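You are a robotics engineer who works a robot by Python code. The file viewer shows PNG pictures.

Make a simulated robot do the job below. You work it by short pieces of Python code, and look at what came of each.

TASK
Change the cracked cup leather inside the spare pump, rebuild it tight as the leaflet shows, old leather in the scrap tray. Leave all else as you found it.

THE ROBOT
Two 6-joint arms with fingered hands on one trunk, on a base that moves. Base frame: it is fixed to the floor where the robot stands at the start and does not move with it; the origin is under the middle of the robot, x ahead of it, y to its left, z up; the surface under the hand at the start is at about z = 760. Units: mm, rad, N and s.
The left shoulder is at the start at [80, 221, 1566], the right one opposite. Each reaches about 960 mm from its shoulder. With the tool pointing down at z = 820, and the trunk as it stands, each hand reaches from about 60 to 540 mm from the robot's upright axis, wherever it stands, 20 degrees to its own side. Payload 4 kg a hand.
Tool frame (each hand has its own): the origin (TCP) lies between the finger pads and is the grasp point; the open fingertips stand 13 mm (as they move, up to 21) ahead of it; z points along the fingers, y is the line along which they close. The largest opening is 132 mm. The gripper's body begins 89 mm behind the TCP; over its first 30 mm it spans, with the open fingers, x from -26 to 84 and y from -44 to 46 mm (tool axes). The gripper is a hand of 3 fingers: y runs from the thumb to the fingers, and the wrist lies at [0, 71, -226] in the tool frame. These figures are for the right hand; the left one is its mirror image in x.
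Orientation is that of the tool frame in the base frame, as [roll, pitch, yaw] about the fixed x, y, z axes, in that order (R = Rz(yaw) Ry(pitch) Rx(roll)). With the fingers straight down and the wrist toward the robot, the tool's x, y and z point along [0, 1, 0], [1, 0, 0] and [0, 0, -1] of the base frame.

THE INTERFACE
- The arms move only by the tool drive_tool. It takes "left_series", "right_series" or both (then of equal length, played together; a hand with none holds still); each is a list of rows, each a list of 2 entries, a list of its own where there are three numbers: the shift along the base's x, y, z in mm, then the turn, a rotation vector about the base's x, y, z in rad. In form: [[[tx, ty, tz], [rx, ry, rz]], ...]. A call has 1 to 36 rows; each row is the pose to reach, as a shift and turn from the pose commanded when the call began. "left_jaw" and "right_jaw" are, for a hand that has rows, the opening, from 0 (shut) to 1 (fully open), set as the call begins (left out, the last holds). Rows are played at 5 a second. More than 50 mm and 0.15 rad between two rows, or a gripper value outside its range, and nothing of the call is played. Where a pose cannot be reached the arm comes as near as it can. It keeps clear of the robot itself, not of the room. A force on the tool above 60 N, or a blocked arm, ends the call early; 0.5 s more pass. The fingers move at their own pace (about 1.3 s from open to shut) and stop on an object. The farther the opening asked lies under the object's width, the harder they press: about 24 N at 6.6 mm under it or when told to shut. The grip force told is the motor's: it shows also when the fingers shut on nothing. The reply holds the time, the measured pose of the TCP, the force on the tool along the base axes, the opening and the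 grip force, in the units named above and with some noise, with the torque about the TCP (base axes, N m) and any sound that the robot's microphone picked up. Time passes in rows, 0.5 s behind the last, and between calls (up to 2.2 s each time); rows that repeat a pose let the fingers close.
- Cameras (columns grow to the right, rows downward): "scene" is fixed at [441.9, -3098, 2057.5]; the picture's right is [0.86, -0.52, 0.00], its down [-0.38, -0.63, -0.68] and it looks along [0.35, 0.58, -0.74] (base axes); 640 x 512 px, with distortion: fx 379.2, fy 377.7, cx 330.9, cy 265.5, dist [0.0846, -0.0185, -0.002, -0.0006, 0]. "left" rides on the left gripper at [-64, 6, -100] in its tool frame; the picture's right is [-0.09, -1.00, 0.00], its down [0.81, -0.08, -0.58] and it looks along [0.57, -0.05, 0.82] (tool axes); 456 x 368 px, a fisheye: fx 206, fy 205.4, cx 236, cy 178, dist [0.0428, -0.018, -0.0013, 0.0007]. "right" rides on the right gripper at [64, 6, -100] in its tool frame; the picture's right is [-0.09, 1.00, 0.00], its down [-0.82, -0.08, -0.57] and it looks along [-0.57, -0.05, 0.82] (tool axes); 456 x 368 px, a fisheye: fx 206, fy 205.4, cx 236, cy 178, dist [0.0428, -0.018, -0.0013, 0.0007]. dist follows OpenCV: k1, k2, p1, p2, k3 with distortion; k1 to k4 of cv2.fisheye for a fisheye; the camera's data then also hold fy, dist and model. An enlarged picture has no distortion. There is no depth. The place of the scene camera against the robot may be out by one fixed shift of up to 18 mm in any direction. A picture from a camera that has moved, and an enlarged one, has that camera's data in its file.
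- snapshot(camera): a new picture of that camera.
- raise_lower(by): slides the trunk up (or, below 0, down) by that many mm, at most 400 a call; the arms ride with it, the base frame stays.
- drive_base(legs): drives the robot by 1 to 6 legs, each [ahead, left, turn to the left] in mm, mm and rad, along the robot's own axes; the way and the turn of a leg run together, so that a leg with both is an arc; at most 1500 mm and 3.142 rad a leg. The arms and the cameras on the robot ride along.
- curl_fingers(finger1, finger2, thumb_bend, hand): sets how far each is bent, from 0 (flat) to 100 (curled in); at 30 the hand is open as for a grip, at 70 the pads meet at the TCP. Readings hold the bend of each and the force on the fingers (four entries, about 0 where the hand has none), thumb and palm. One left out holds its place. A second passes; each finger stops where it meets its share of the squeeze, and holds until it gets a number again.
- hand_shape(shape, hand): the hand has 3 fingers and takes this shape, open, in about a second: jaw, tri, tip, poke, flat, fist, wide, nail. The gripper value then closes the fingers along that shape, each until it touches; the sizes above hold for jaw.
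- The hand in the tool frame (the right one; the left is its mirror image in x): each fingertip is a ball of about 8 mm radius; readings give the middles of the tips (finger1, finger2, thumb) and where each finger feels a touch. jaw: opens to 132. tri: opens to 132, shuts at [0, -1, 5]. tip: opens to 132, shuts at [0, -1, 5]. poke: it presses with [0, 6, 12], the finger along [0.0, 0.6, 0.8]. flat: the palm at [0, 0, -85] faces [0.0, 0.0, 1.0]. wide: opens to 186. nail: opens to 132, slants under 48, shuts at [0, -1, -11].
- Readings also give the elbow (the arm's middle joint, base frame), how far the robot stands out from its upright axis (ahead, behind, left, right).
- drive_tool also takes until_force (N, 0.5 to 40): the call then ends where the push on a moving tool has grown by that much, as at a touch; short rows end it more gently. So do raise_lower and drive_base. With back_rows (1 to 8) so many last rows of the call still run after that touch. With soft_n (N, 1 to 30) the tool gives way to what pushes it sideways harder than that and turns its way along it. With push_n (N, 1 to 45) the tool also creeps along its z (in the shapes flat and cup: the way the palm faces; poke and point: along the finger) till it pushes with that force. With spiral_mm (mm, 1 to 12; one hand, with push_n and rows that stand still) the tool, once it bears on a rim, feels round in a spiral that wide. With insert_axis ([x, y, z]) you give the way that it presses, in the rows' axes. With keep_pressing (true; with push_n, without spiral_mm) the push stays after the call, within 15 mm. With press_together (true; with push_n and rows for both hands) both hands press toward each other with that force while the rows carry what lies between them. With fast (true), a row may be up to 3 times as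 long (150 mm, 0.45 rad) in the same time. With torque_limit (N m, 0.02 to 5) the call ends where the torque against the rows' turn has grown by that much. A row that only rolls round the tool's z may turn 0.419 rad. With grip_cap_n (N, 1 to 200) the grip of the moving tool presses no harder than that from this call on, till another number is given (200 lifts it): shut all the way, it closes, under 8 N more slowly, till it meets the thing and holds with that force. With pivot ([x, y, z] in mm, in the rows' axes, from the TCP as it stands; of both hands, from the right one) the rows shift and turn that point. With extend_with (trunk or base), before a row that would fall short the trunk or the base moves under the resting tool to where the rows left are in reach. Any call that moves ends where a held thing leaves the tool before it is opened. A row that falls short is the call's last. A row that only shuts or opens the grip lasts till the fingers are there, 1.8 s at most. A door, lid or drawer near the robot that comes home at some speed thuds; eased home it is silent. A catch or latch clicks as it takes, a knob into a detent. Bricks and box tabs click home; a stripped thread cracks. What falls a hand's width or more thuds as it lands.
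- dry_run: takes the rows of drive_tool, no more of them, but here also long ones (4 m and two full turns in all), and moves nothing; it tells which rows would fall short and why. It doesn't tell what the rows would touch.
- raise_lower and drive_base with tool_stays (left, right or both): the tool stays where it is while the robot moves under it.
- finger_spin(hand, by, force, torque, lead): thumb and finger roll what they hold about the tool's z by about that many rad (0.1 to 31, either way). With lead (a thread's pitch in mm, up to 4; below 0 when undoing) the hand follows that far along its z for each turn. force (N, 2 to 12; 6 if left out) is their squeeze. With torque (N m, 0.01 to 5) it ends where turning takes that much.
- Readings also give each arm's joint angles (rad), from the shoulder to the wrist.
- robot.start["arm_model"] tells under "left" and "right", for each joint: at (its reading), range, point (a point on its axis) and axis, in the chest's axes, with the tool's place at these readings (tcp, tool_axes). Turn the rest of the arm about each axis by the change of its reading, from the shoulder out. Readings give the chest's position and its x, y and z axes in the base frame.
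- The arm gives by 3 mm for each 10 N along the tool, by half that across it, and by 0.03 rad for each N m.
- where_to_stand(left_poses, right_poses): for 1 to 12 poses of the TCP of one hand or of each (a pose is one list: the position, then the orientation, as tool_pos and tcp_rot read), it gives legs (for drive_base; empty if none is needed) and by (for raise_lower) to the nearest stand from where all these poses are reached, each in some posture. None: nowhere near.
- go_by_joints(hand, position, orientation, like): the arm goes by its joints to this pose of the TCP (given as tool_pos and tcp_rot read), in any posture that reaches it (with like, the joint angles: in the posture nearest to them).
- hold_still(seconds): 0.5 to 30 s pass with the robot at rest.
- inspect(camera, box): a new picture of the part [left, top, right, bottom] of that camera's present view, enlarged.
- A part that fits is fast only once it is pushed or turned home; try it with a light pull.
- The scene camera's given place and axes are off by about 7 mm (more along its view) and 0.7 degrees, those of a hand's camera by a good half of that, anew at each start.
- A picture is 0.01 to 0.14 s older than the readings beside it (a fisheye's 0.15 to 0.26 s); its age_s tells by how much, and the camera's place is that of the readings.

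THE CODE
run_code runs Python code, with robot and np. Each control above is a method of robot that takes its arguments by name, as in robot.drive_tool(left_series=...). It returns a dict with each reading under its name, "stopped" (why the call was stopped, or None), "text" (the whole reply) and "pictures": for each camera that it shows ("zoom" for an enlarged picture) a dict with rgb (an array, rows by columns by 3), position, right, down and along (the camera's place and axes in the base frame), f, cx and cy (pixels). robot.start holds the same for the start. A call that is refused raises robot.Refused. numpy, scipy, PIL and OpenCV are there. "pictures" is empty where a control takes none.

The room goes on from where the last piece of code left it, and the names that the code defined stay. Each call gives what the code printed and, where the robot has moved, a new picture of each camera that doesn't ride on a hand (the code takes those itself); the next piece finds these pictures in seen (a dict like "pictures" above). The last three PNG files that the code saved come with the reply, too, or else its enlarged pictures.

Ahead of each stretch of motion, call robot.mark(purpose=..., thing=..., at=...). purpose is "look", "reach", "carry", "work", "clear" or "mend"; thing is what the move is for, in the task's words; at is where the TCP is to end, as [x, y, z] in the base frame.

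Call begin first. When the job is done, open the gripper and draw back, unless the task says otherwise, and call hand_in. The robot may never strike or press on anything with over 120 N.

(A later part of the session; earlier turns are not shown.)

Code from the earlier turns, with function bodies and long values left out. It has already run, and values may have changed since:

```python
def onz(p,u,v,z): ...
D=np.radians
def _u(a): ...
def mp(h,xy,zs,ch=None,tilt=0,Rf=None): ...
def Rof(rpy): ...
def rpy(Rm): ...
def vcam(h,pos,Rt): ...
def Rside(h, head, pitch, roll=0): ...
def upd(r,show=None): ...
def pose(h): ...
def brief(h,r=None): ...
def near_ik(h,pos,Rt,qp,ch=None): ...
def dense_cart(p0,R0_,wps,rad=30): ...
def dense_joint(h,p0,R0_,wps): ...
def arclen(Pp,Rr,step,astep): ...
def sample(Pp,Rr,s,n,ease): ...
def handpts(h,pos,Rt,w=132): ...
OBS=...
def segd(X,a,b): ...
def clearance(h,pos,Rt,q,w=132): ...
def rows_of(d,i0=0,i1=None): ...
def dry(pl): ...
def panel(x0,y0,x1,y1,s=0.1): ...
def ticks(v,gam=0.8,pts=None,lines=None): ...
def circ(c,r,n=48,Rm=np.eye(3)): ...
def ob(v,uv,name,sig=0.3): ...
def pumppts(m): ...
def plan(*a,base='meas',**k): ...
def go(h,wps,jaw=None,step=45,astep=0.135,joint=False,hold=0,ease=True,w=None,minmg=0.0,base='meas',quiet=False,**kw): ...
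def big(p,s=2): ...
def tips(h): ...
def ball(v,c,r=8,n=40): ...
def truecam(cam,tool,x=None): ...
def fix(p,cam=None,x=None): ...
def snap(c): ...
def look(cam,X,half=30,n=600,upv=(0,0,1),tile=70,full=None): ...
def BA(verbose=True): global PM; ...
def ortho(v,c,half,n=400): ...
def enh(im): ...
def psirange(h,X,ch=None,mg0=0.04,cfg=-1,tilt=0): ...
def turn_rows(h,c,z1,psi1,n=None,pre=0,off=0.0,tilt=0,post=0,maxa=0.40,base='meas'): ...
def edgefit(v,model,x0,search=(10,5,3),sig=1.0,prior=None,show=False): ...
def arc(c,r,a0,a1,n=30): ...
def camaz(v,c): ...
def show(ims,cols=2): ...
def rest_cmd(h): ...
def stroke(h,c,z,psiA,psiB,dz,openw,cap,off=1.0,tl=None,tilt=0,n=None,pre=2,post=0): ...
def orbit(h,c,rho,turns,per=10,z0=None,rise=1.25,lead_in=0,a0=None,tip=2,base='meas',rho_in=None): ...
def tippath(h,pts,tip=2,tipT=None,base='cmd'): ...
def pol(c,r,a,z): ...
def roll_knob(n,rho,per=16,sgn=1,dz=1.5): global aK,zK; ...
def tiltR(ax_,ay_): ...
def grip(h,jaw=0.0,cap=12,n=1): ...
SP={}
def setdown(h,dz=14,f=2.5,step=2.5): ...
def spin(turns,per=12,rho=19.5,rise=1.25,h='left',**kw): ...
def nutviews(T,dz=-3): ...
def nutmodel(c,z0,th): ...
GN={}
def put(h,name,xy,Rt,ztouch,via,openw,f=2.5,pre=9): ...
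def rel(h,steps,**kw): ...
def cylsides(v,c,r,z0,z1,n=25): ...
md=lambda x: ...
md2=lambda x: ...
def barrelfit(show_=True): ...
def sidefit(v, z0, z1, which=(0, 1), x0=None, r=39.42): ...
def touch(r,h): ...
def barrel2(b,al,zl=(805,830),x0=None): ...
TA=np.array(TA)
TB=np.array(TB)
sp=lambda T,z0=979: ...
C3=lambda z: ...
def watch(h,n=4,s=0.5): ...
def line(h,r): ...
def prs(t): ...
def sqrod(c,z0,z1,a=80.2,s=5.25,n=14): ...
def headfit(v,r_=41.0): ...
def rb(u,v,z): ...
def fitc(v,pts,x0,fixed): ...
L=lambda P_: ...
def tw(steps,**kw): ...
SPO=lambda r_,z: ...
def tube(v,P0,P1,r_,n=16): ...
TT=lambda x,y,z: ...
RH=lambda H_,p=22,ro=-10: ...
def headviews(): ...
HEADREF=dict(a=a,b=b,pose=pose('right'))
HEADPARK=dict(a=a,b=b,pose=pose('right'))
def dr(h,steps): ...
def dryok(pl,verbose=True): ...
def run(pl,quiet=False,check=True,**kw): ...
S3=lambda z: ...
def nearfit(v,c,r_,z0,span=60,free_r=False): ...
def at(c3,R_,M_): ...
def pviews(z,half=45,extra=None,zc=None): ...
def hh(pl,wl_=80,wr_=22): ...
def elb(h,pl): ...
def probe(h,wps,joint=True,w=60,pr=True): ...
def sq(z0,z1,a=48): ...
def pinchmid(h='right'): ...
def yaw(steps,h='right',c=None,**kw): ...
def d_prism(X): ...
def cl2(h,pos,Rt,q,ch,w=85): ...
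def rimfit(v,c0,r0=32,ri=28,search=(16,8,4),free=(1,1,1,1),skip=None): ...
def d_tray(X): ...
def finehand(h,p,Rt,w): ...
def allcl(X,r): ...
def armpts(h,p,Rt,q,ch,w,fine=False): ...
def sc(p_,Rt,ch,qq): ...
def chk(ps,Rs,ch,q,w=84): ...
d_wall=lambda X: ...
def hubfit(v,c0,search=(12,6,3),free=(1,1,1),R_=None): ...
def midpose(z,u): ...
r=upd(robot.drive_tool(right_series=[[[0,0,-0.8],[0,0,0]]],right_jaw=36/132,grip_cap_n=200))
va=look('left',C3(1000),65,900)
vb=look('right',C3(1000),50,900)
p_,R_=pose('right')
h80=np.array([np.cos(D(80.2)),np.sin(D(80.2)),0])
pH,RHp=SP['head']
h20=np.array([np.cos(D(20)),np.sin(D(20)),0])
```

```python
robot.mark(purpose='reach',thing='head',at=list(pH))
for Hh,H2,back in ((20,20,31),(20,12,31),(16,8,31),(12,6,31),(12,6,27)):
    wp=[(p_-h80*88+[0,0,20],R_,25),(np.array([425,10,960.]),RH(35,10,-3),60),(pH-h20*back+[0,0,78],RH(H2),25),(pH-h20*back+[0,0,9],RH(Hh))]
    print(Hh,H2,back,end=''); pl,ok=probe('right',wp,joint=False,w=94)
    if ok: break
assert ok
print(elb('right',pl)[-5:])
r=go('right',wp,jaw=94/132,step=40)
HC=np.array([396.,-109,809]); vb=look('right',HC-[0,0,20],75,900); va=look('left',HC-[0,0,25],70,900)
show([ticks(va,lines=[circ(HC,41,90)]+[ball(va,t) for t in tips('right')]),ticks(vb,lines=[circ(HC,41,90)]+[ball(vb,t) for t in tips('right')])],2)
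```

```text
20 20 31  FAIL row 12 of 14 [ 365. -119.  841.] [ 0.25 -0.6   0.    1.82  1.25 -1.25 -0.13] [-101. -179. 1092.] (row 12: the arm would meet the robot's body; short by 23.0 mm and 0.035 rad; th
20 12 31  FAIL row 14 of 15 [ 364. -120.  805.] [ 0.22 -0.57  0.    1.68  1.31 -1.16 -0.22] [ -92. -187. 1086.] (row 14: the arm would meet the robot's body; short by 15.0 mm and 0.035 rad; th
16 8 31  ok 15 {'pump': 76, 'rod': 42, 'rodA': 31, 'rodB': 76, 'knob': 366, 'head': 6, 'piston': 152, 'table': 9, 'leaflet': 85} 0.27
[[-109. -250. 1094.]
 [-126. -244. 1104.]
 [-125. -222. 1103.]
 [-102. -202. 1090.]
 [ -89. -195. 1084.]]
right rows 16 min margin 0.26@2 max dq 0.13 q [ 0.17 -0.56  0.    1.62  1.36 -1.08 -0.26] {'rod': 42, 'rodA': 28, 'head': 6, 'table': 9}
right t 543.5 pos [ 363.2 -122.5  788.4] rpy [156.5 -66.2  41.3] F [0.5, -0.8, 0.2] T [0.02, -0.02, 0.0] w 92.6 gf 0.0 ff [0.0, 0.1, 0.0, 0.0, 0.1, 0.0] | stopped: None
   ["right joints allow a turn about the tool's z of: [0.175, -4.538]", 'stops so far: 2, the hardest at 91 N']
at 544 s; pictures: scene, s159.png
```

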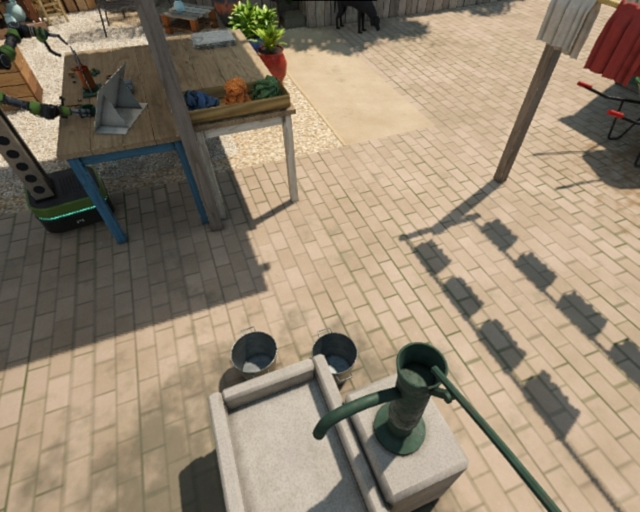

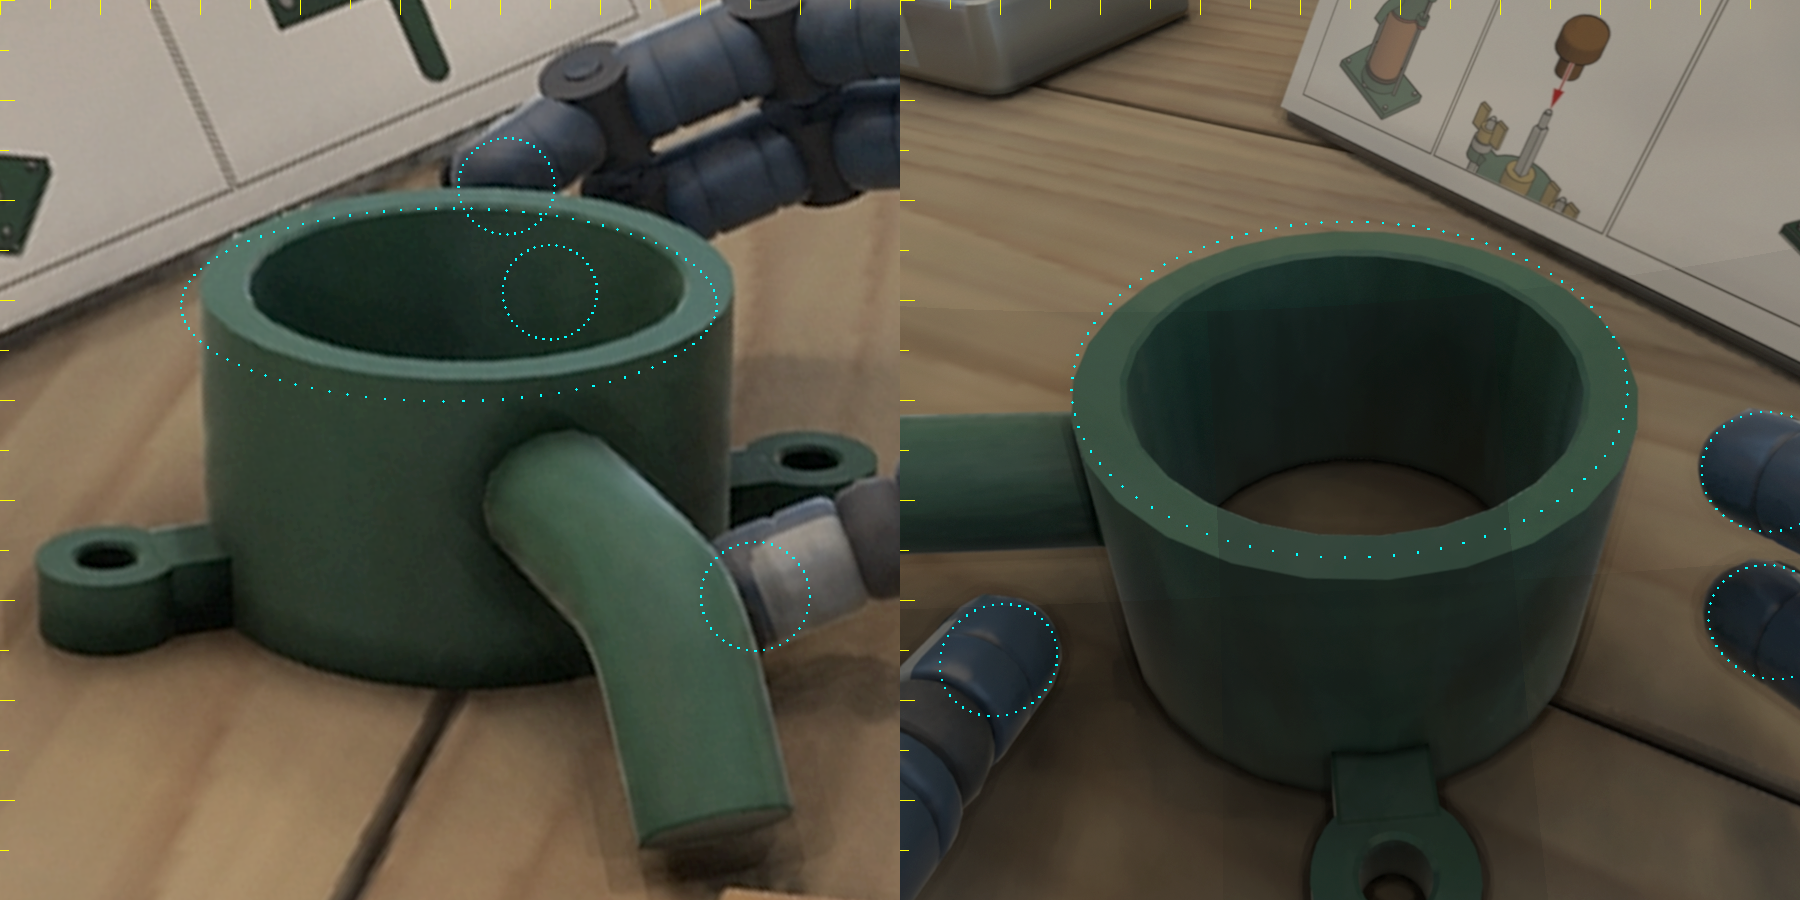

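```python
def ringfit(v,c0,ro=41.,ri=None,free=(1,1,0),search=(20,10,4)):
    t=np.linspace(0,2*np.pi,90,endpoint=False)
    return edgefit(v,lambda x:[np.c_[x[0]+r_*np.cos(t),x[1]+r_*np.sin(t),x[2]+0*t] for r_ in ([ro] if ri is None else [ro,ri])],c0,search=search,prior=[100 if f else 1e-3 for f in free])
f=fix(vb); c1=(onz(f,455,231,809)+onz(f,455,579,809))/2; l_,r_=onz(f,172,400,809),onz(f,738,400,809); print(c1,(l_+r_)/2,np.linalg.norm(l_-r_),np.linalg.norm(onz(f,455,231,809)-onz(f,455,579,809)))
xn,e=ringfit(vb,c1,41.,search=(8,4,3),free=(1,1,1)); print('now',xn,e)
f0=fix(HEADPARK['b']); c0=(onz(f0,405,230,809)+onz(f0,405,493,809))/2; x0,e=ringfit(HEADPARK['b'],c0,41.,search=(8,4,3),free=(1,1,1)); print('ref',c0,x0,e)
pr_,Rr_=HEADPARK['b']['tool']; print(pr_, Rr_.T@(x0-pr_))
e0=onz(f0,417,645,770); print('ear ref',e0,np.degrees(np.arctan2(*(x0-e0)[1::-1])),np.linalg.norm((x0-e0)[:2]))
vb2=look('right',[343,-133,770],25,600); f2=fix(vb2)
show([ticks(vb,lines=[circ(xn,41,90)]),ticks(vb2,pts=[e0])],2)
```

```text
[ 393.01 -110.73  809.  ] [ 385.06 -113.08  809.  ] 80.20561893193168 81.69062383910439
now [ 393.09 -110.59  808.93] 0.32967608897415834
ref [ 394.96 -110.13  809.  ] [ 394.05 -109.98  809.72] 0.24679558757493325
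[ 393.4 -110.8  779. ] [ 28.5    4.35 -10.64]
ear ref [ 340.33 -131.84  770.  ] 22.13677648664239 57.992842731872415
at 544 s; pictures: s160.png
```

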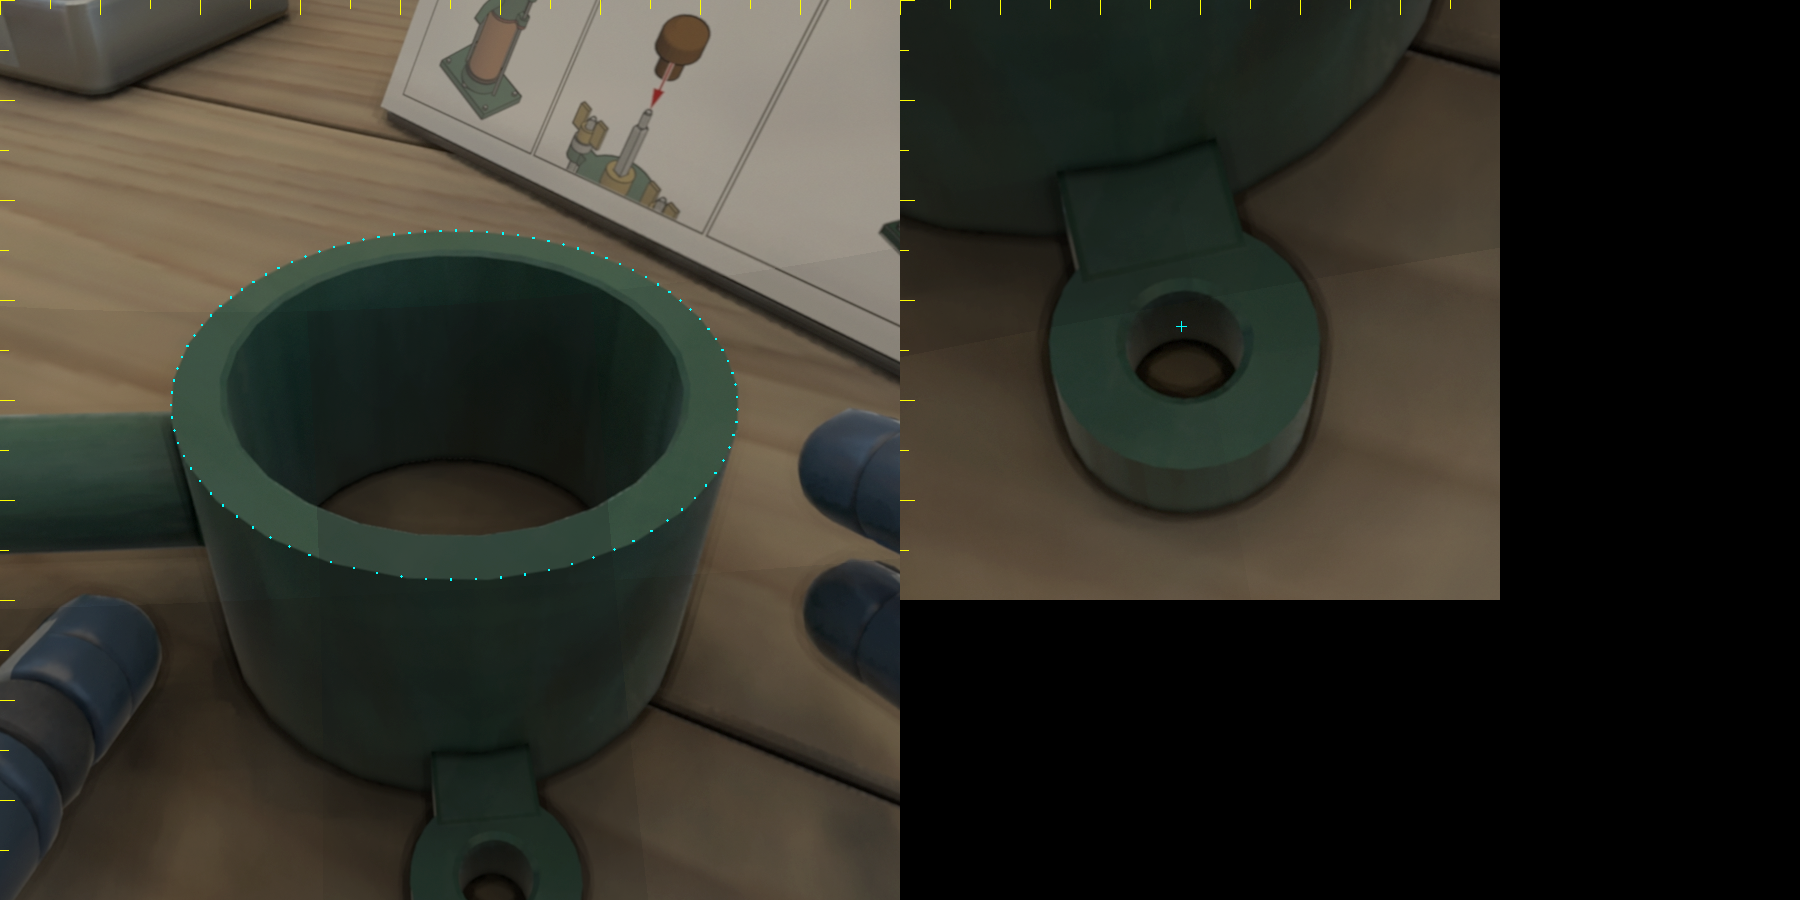

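```python
pg=np.array([392.6,-111.2,779.8])
wp=[(pg-h20*27+[0,0,0.6],RH(16.5),5),(pg-h20*12+[0,0,0.3],RH(19),5),(pg,RH(20))]
r=go('right',wp,step=7,until_force=4); line('right',r); print(tips('right'))
vb=look('right',HC-[0,0,20],75,800); va=look('left',HC-[0,0,25],70,800)
xn,e=ringfit(vb,[393.1,-110.6,809],41.,search=(12,6,3),free=(1,1,1)); p_,R_=pose('right'); print(xn,R_.T@(xn-p_))
show([ticks(va,lines=[ball(va,t) for t in tips('right')]),ticks(vb,lines=[circ(xn,41,90)]+[ball(vb,t) for t in tips('right')])],2)
```

```text
right rows 7 min margin 0.60@0 max dq 0.02 q [ 0.15 -0.46  0.    1.55  1.33 -1.13 -0.24] {'head': -5, 'table': 1}
right t 546.6 pos [ 393.7 -110.   779.3] rpy [157.  -65.9  45. ] F [1.8, 0.5, 0.7] T [0.08, -0.01, -0.04] w 93.8 gf 0.0 ff [0.0, 0.0, 0.0, 0.0, 3.0, 0.0] | stopped: stopped in row 7 (right hand): the force on the tool changed by as much as was asked; the commanded pose now lies on the row's line, as far along as the tool got
   ["right joints allow a turn about the tool's z of: [1.571, -4.189]", 'stops so far: 2, the hardest at 91 N', "stopped in row 7 (right hand): the force on the tool changed by as much as was asked; the commanded pose now lies on the row's line, as far along as the tool got"]
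546.6 [393.7, -110.0, 779.3] F [1.8, 0.5, 0.7] mean  T [0.08, -0.01, -0.04] w 93.8 gf 0.0 ff [0.0, 0.0, 0.0, 0.0, 3.0, 0.0] [-, -, [-1.2, -59.3, 7.8]] stopped in row 7 (right hand): the force on the tool changed by as much as was asked; the commanded pose now lies on the row's line, as far along as the tool got 
[[ 423.53 -154.64  796.89]
 [ 416.71 -161.59  775.72]
 [ 375.55  -58.35  769.17]]
[ 395.17 -109.55  809.35] [28.    4.97 -9.85]
at 547 s; pictures: scene, s161.png
```

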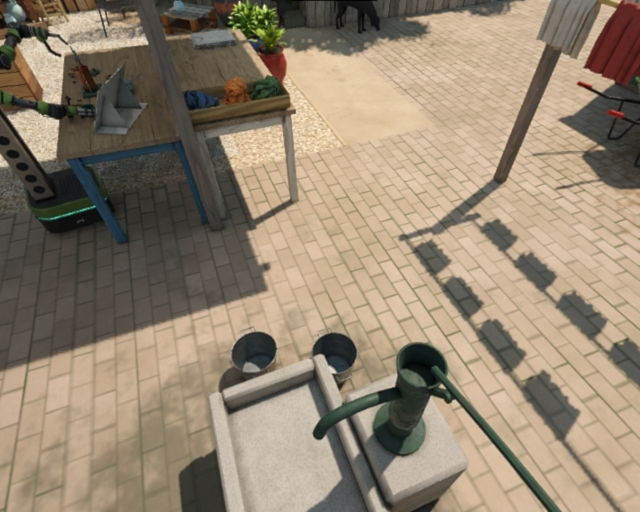

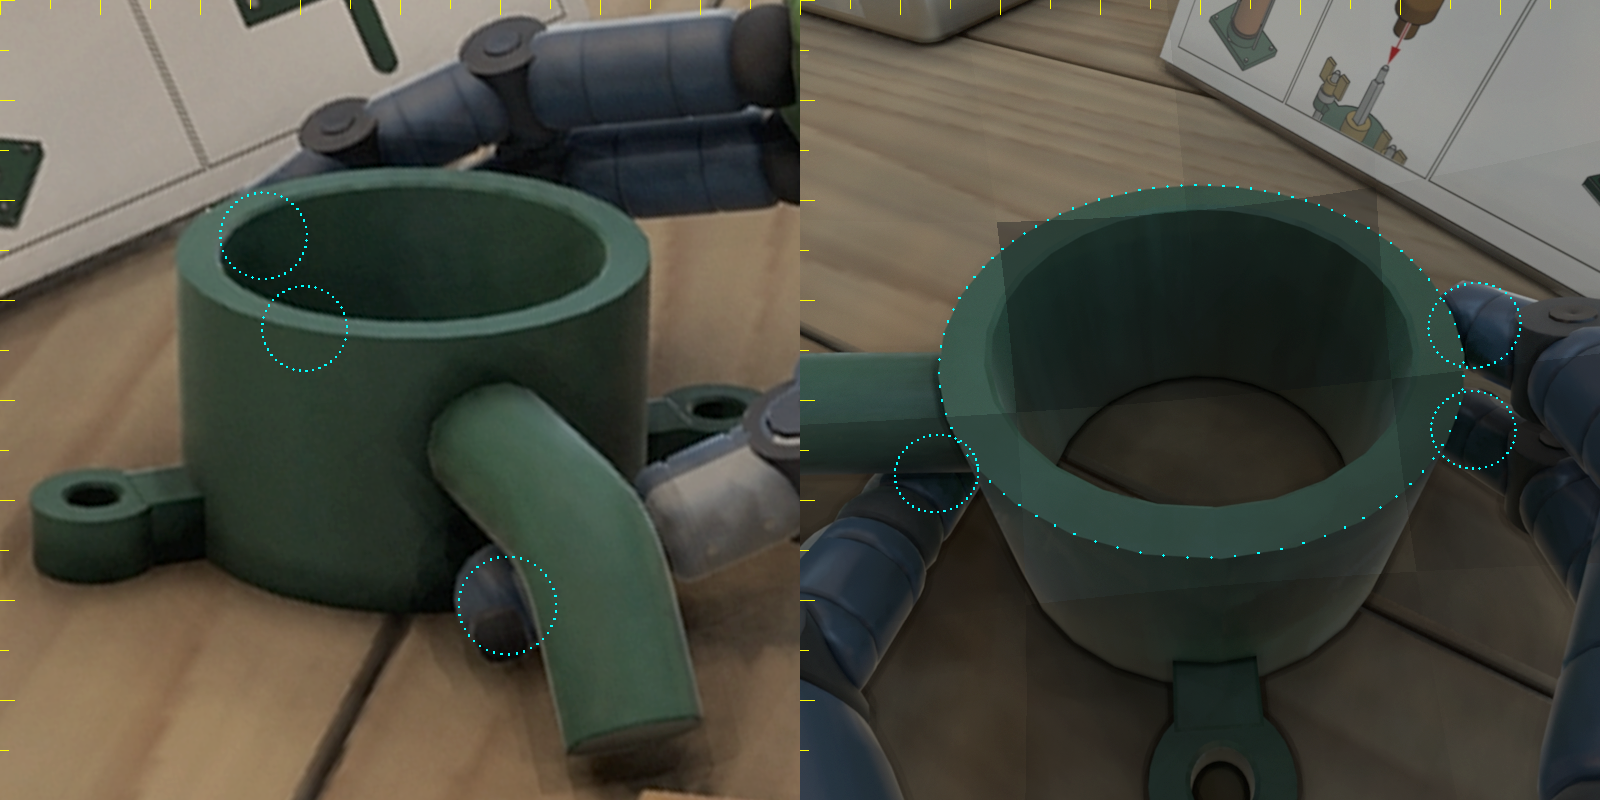

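```python
r=upd(robot.drive_tool(right_series=[[[0,0,0],[0,0,0]]]*3,right_jaw=68/132,grip_cap_n=7.5)); line('right',r)
r=upd(robot.drive_tool(right_series=[[[0,0,0],[0,0,0]]]*2,grip_cap_n=10.5)); line('right',r)
robot.mark(purpose='carry',thing='head',at=list(GN['head'][0]))
pl=plan(right=[(pose('right')[0]+[4,2,16],RH(20))],step=5,w=76,verbose=False); r=run(pl,quiet=True); line('right',r)
vb=look('right',HC,75,800); va=look('left',HC-[0,0,10],70,800)
xn,e=ringfit(vb,HC+[2,0,15],41.,search=(20,8,3),free=(1,1,1)); p_,R_=pose('right'); print(xn,R_.T@(xn-p_))
show([ticks(va),ticks(vb,lines=[circ(xn,41,90)])],2)
```

```text
547.9 [394.8, -110.0, 778.1] F [0.7, -1.2, 0.8] mean [0.87, -0.01, 1.44] T [0.0, -0.02, -0.05] w 76.8 gf 8.2 ff [4.0, 3.3, 0.1, 0.0, 7.8, 0.0] [[11.5, 41.8, 4.7], [-11.3, 40.2, 3.8], [-1.4, -42.3, 1.9]]  
548.6 [394.8, -110.0, 778.1] F [1.7, 1.0, 0.4] mean [0.89, -0.14, 0.78] T [0.04, 0.0, -0.02] w 76.6 gf 10.6 ff [5.5, 4.7, 0.1, 0.0, 10.6, 0.0] [[12.4, 41.7, 3.4], [-10.5, 40.7, 3.3], [-0.5, -42.5, 1.9]]  
551.1 [397.9, -108.0, 795.0] F [0.4, 0.3, -8.7] mean  T [-0.15, -0.1, 0.04] w 75.8 gf 10.5 ff [5.3, 4.5, 0.1, 0.0, 13.4, 0.1] [[13.1, 41.3, 5.0], [-10.7, 40.6, 3.8], [1.9, -43.6, -0.3]]  
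[ 399.53 -107.68  825.47] [28.38  5.33 -9.89]
at 551 s; pictures: scene, s162.png
```

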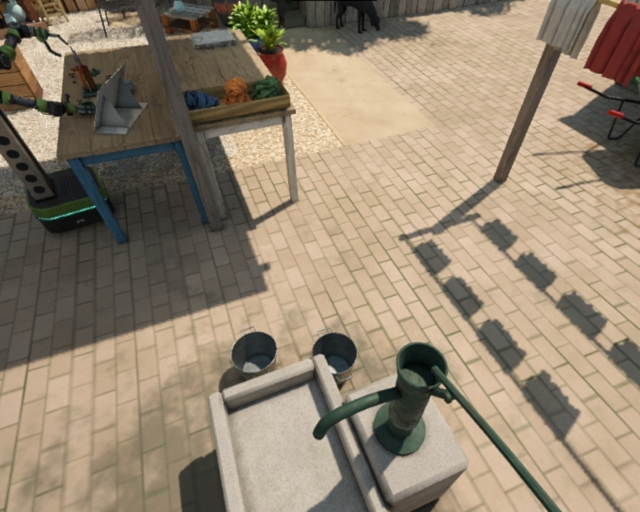

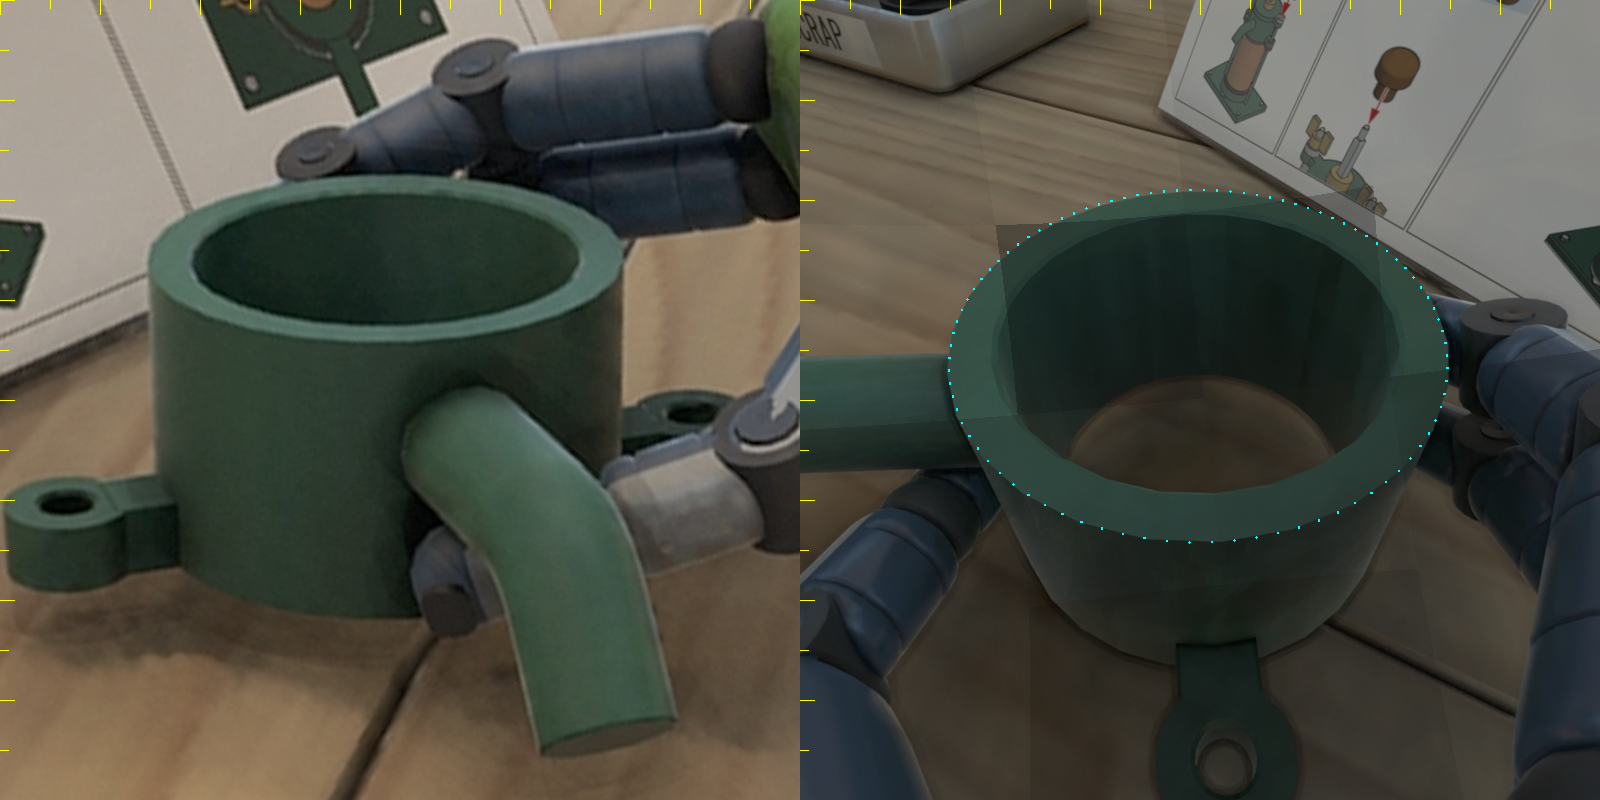

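```python
p_,R_=pose('right'); HT=R_.T@(xn-p_)
def headpts(p1,R1):
    c=p1+R1@HT; H_=np.arctan2(R1[1,2],R1[0,2])+D(2.5); e=np.array([np.cos(H_),np.sin(H_),0]); s_=np.array([-e[1],e[0],0])
    X=[c-[0,0,49]+41*(np.cos(t)*e+np.sin(t)*s_) for t in np.linspace(0,6.28,12)]+[c-[0,0,49]+e*69,c-[0,0,49]-e*69,c-[0,0,48]+s_*110,c-[0,0,30]+s_*80]
    return np.array(X)
Htop=np.array([467.2,234.4,1088.])
wp=[(np.array([418,-75,890.]),RH(24),50),(np.array([440,40,1062.]),RH(48),70),(np.array([460,170,1092.]),RH(70),40),(Htop,RH(76.3))]
pl,ok=probe('right',wp,joint=False,w=76); print(min(hh(pl,80,76)))
pl=plan(right=wp,step=10,w=76,verbose=False); Xs=np.concatenate([headpts(a_,b_) for a_,b_ in zip(pl['right']['P'],pl['right']['R'])])
print({k:round((segd(Xs,a_,b_)-rr).min()) for k,(a_,b_,rr) in OBS.items() if k in('rod','rodA','rodB','pump')},d_prism(Xs).min())
XL,rL=finehand('left',*pose('left'),80); print((np.linalg.norm(Xs[:,None]-XL[None],axis=2)-rL).min())
```

```text
ok 13 {'pump': 143, 'rod': 37, 'rodA': 69, 'rodB': 86, 'knob': 390, 'head': 0, 'piston': 128, 'table': 39, 'leaflet': 81} 0.28
158
{'pump': 137, 'rod': 15, 'rodA': 53, 'rodB': 59} 76.28374172825339
116.72750098986916
at 551 s; pictures: scene
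```

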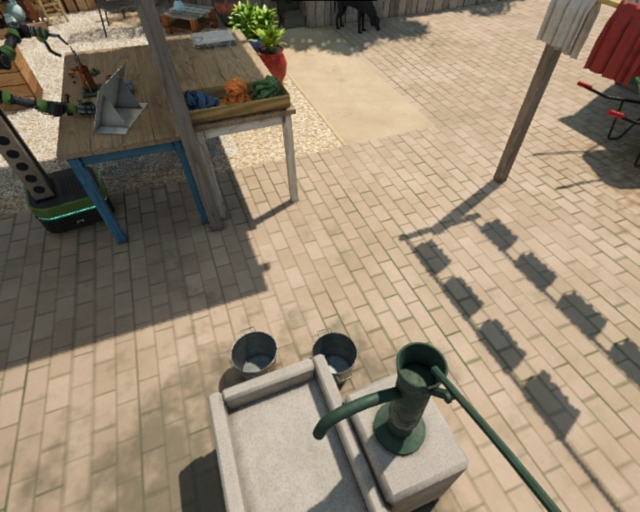

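```python
OBS['head']=(np.array([397.5,-108,700.]),np.array([397.5,-108,701.]),1)
wp2=wp[:-1]+[(Htop+[0,0,3],RH(76.3),10),(np.array([467.2,234.4,1033.]),RH(76.3))]
r=go('right',wp2,step=28,astep=0.09); line('right',r)
va=look('left',C3(1020),70,800); vb=look('right',C3(1030),60,800)
ve=look('right',TA,22,800)
show([ticks(va,pts=[TA,TB]),ticks(vb,pts=[TA,TB]),ticks(ve,gam=0.6,pts=[TA]),ticks(HEADREF['a'],pts=[TA,TB]),ticks(HEADREF['b'],pts=[TA,TB])],3)
```

```text
right rows 22 min margin 0.28@17 max dq 0.09 q [-0.54  0.28  0.    1.57  1.18 -1.66  0.39] {'rod': 29, 'rodA': 35, 'rodB': 54, 'table': 31}
right t 556.9 pos [ 466.1  235.  1034.8] rpy [157.  -66.1 101.2] F [0.1, -0.2, -7.7] T [-0.03, -0.17, 0.03] w 75.6 gf 10.5 ff [5.3, 4.0, 0.1, 0.0, 15.0, 0.0] | stopped: None
   ["right joints allow a turn about the tool's z of: [2.269, -3.491]", 'stops so far: 2, the hardest at 91 N']
556.9 [466.1, 235.0, 1034.8] F [0.1, -0.2, -7.7] mean  T [-0.03, -0.17, 0.03] w 75.6 gf 10.5 ff [5.3, 4.0, 0.1, 0.0, 15.0, 0.0] [[11.9, 41.0, 4.0], [-10.8, 40.1, 4.0], [2.1, -43.5, -1.0]]  
scaled 0.8125
at 557 s; pictures: scene, s163.png
```

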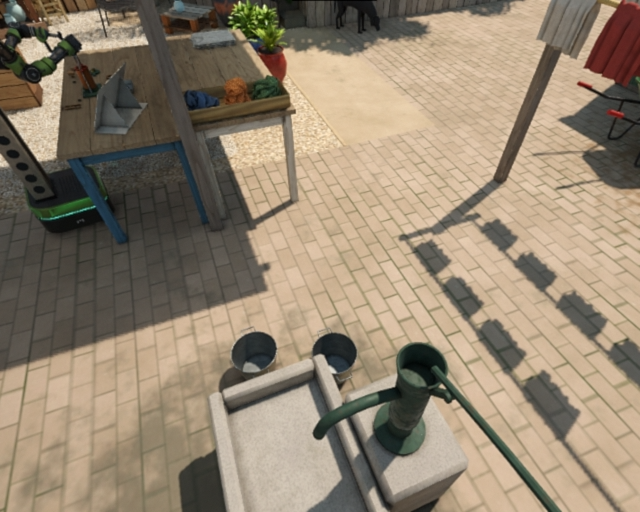

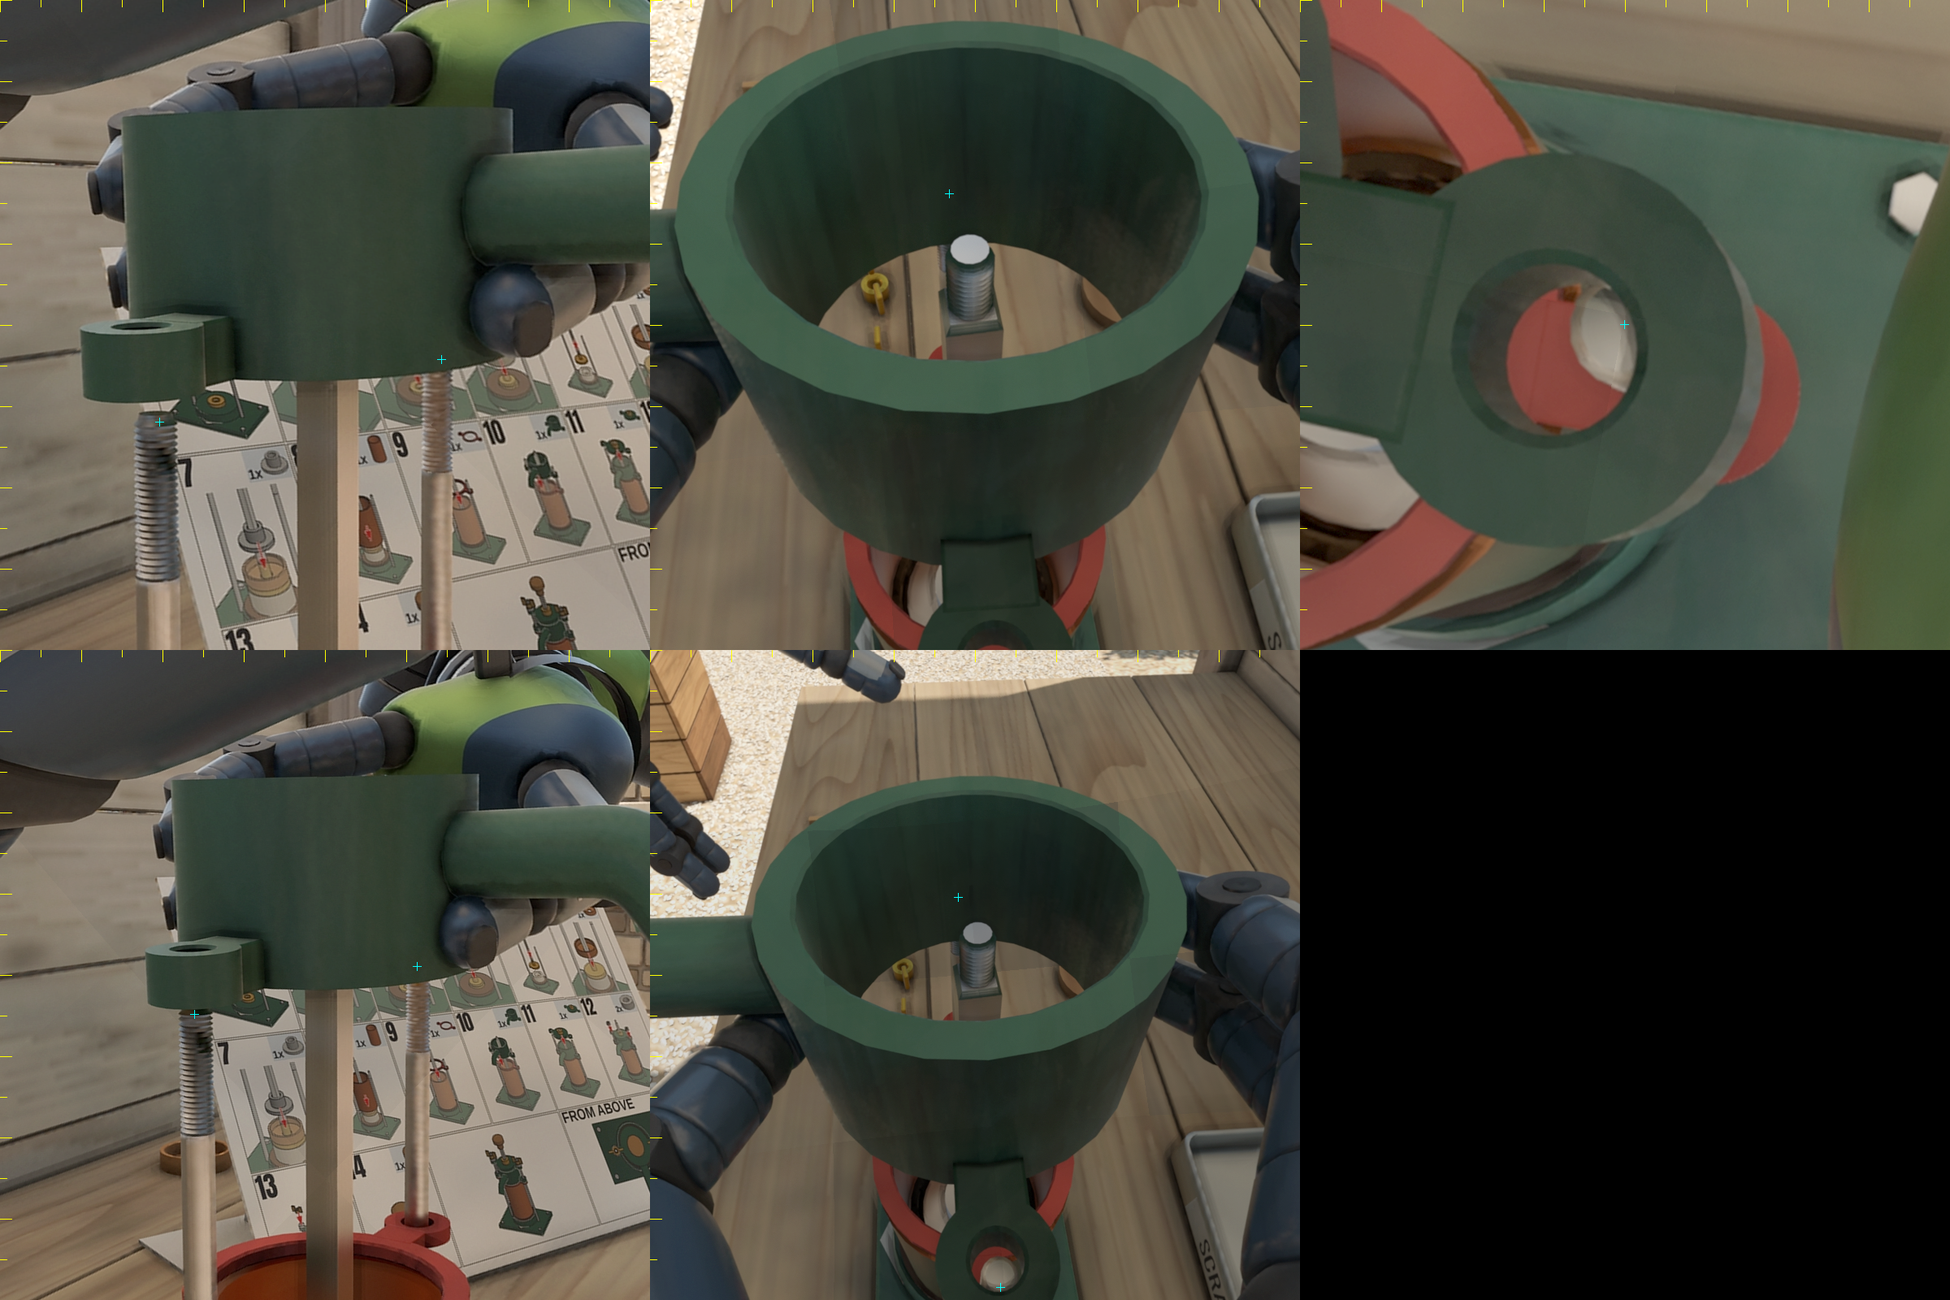

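```python
ve=look('right',TA,14,900,upv=(0,1,0)); vl=look('left',TB+[0,0,8],22,900)
f=fix(ve); print(f['position'],f['right'],f['down']); fl=fix(vl); print(fl['position'],fl['right'],fl['along'])
show([ticks(ve,gam=0.55,pts=[TA]),ticks(vl,gam=0.6,pts=[TB])],2)
```

```text
[ 446.33  163.97 1134.44] [ 1.   -0.    0.08] [ 0.01 -1.   -0.1 ]
[ 364.23  503.1  1044.38] [-0.88 -0.47 -0.  ] [ 0.47 -0.88 -0.12]
at 557 s; pictures: s164.png
```

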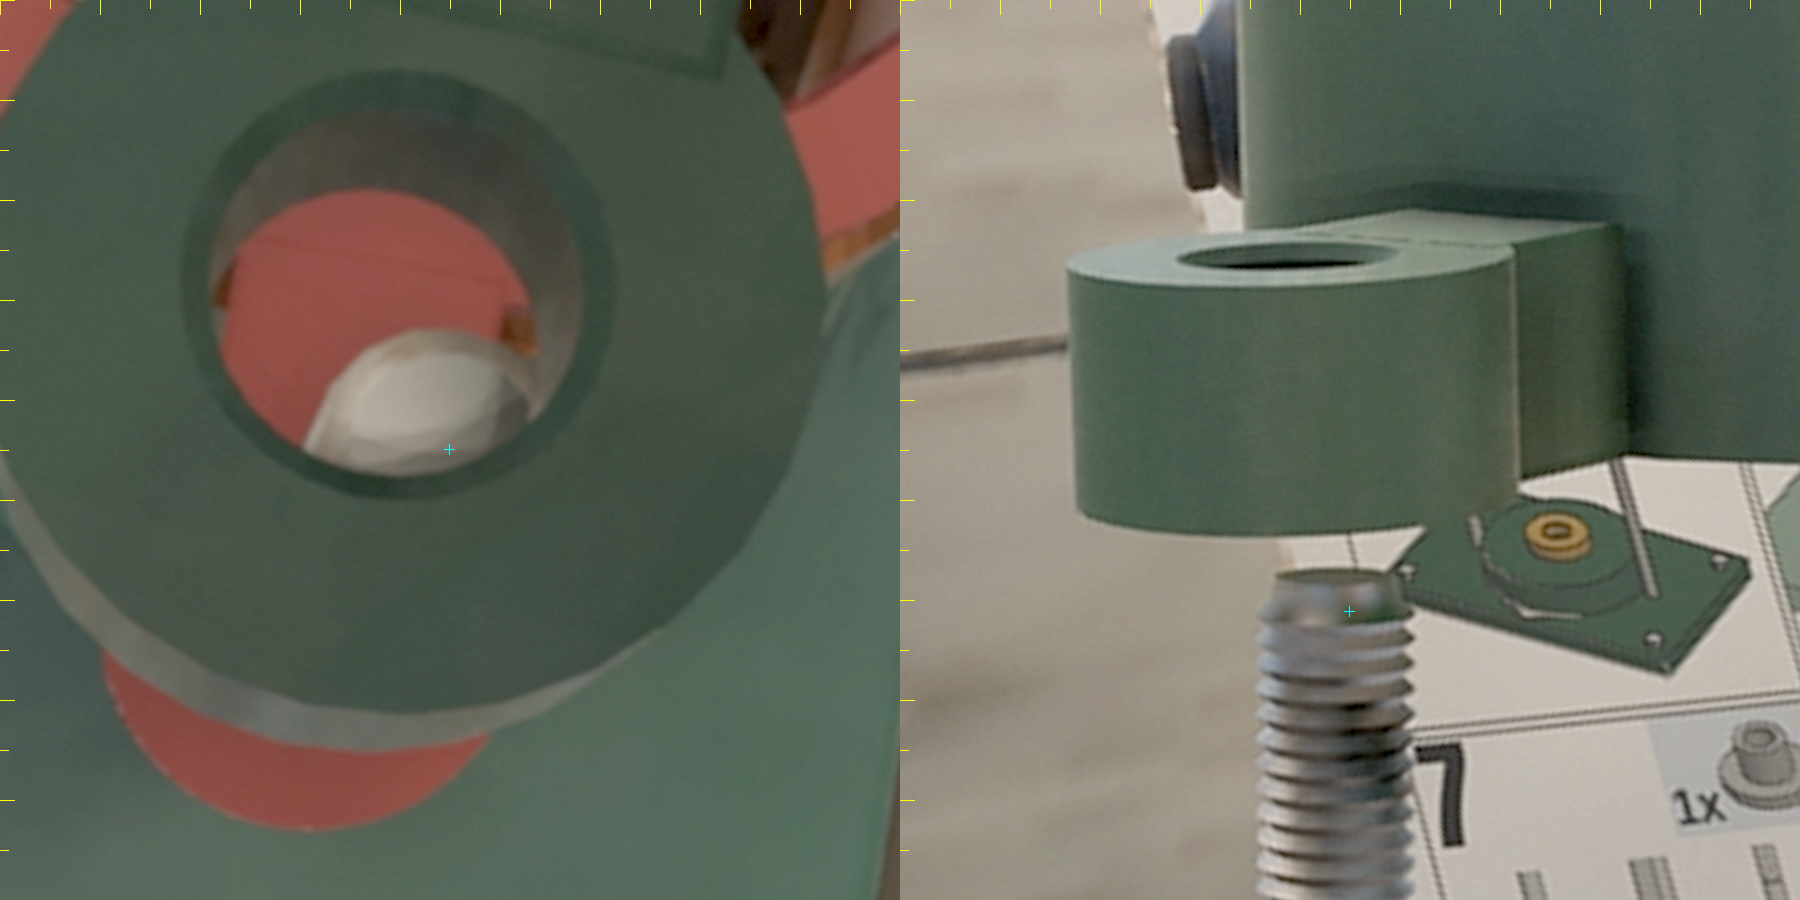

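```python
hA=onz(f,377,355,1011.5); hA2=onz(f,398,283,1023.5); rA=onz(f,432,445,1006.8); print(hA,hA2,rA)
dA=(rA-(hA+hA2)/2)[:2]; e=np.array([np.cos(D(80.2)),np.sin(D(80.2))]); s_=np.array([-e[1],e[0]])
print('dA',dA,'along',dA@e,'lat',dA@s_)
rB=np.array([-0.88,-0.47]); latB=(1.95-(dA@e)*(e@rB))/(s_@rB); print('latB',latB)
th=(latB-dA@s_)/116; dc=(dA@e)*e+(latB+dA@s_)/2*s_; print(dc,np.degrees(th))
```

```text
[ 454.38  179.04 1011.5 ] [ 454.17  179.54 1023.5 ] [ 456.4   176.81 1006.8 ]
dA [ 2.13 -2.48] along -2.079975525603467 lat -2.520169615987359
latB 0.8576761462534757
[ 0.47 -2.19] 1.6684164312288825
at 557 s; pictures: none, as the robot has not moved
```

```python
r=upd(robot.drive_tool(right_series=[[[0.25,-1.1,0],[0,0,th/2]],[[0.5,-2.2,0],[0,0,th]]])); line('right',r)
ve=look('right',TA,14,900,upv=(0,1,0)); vl=look('left',TB+[0,0,8],22,900)
show([ticks(ve,gam=0.55,pts=[TA]),ticks(vl,gam=0.6,pts=[TB])],2)
```

```text
557.8 [466.1, 234.1, 1034.9] F [-0.8, 0.6, -8.2] mean  T [-0.03, -0.2, 0.01] w 75.6 gf 10.7 ff [5.3, 4.1, 0.1, 0.1, 14.9, 0.1] [[12.1, 41.0, 3.8], [-10.5, 39.8, 3.2], [1.8, -43.6, -1.4]]
at 558 s; pictures: scene, s165.png
```

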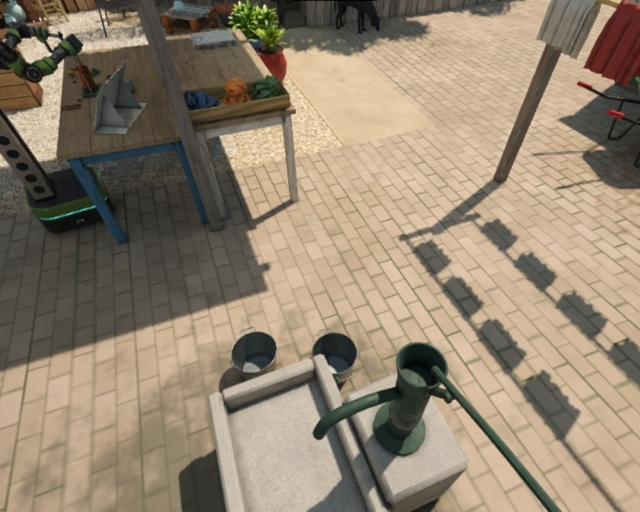

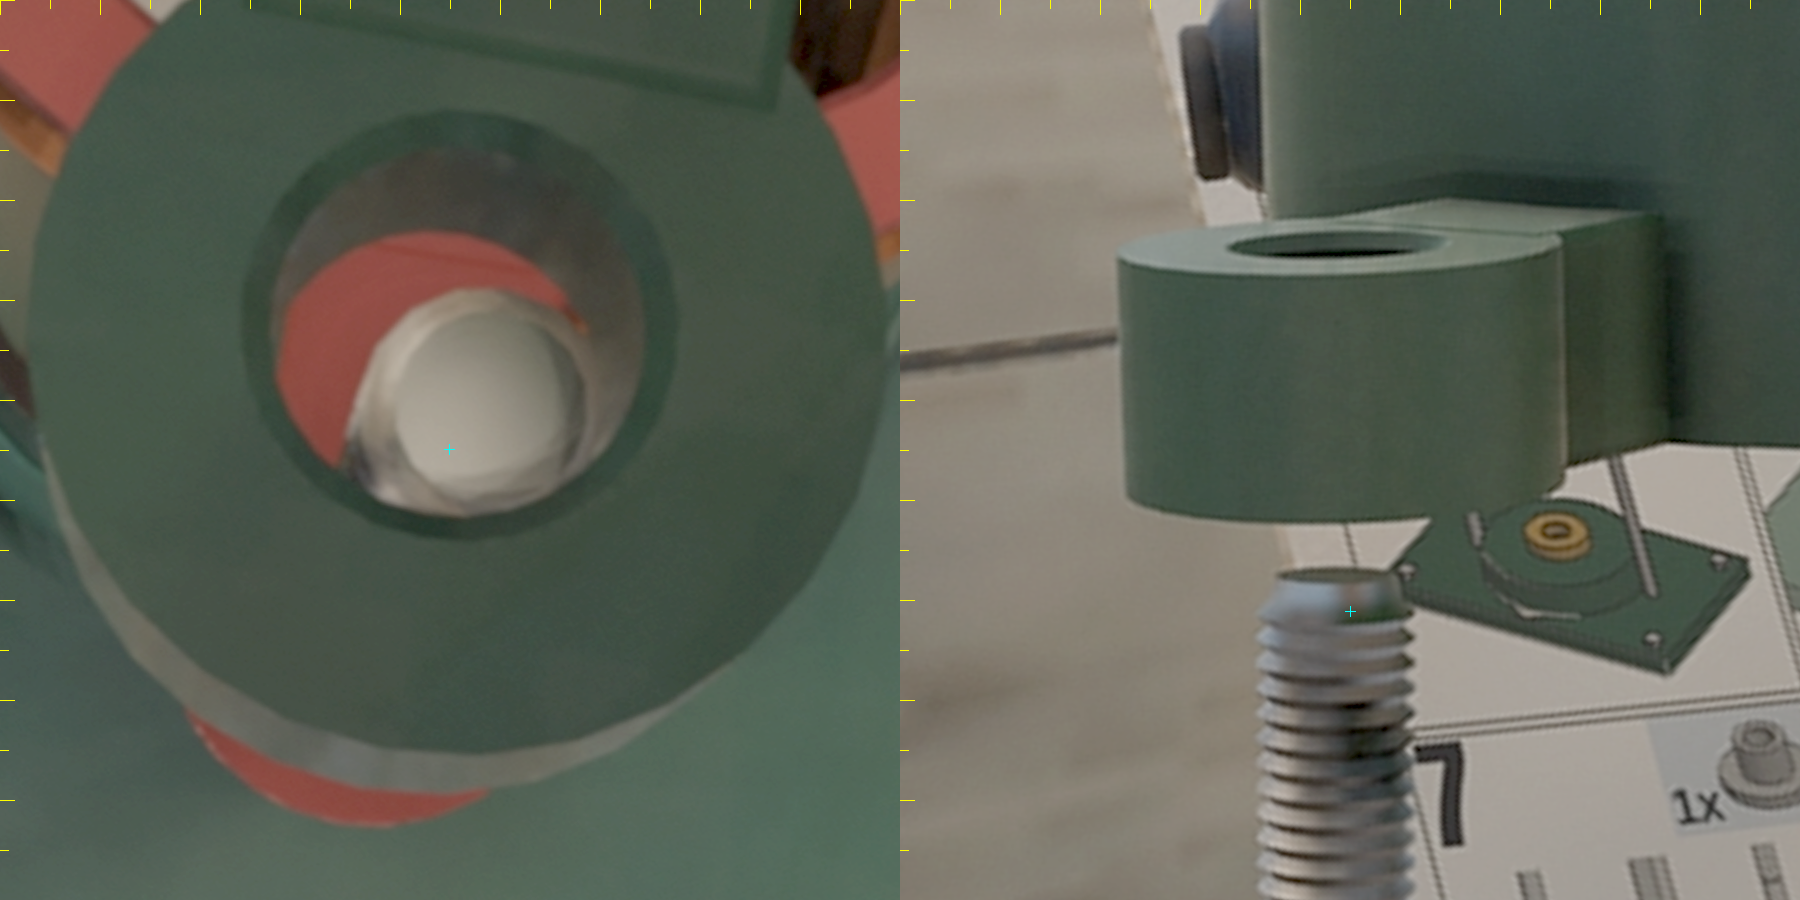

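```python
r=upd(robot.drive_tool(right_series=[[[1.0,0.1,-z],[0,0,0.0095]] for z in (0.5,3.,6.,9.,12.,16.,20.)],until_force=3)); line('right',r)
ve=look('right',TA,14,900,upv=(0,1,0)); vl=look('left',TB+[0,0,-2],22,900)
show([ticks(ve,gam=0.55,pts=[TA]),ticks(vl,gam=0.6,pts=[TB])],2)
```

```text
560.4 [466.2, 234.4, 1014.1] F [-0.9, 3.1, -6.8] mean  T [0.02, -0.17, 0.06] w 75.6 gf 11.1 ff [5.1, 4.7, 0.0, 0.0, 16.5, 0.0] [[12.3, 40.9, 4.7], [-10.9, 40.4, 3.3], [1.7, -44.4, -1.6]]
at 560 s; pictures: scene, s166.png
```

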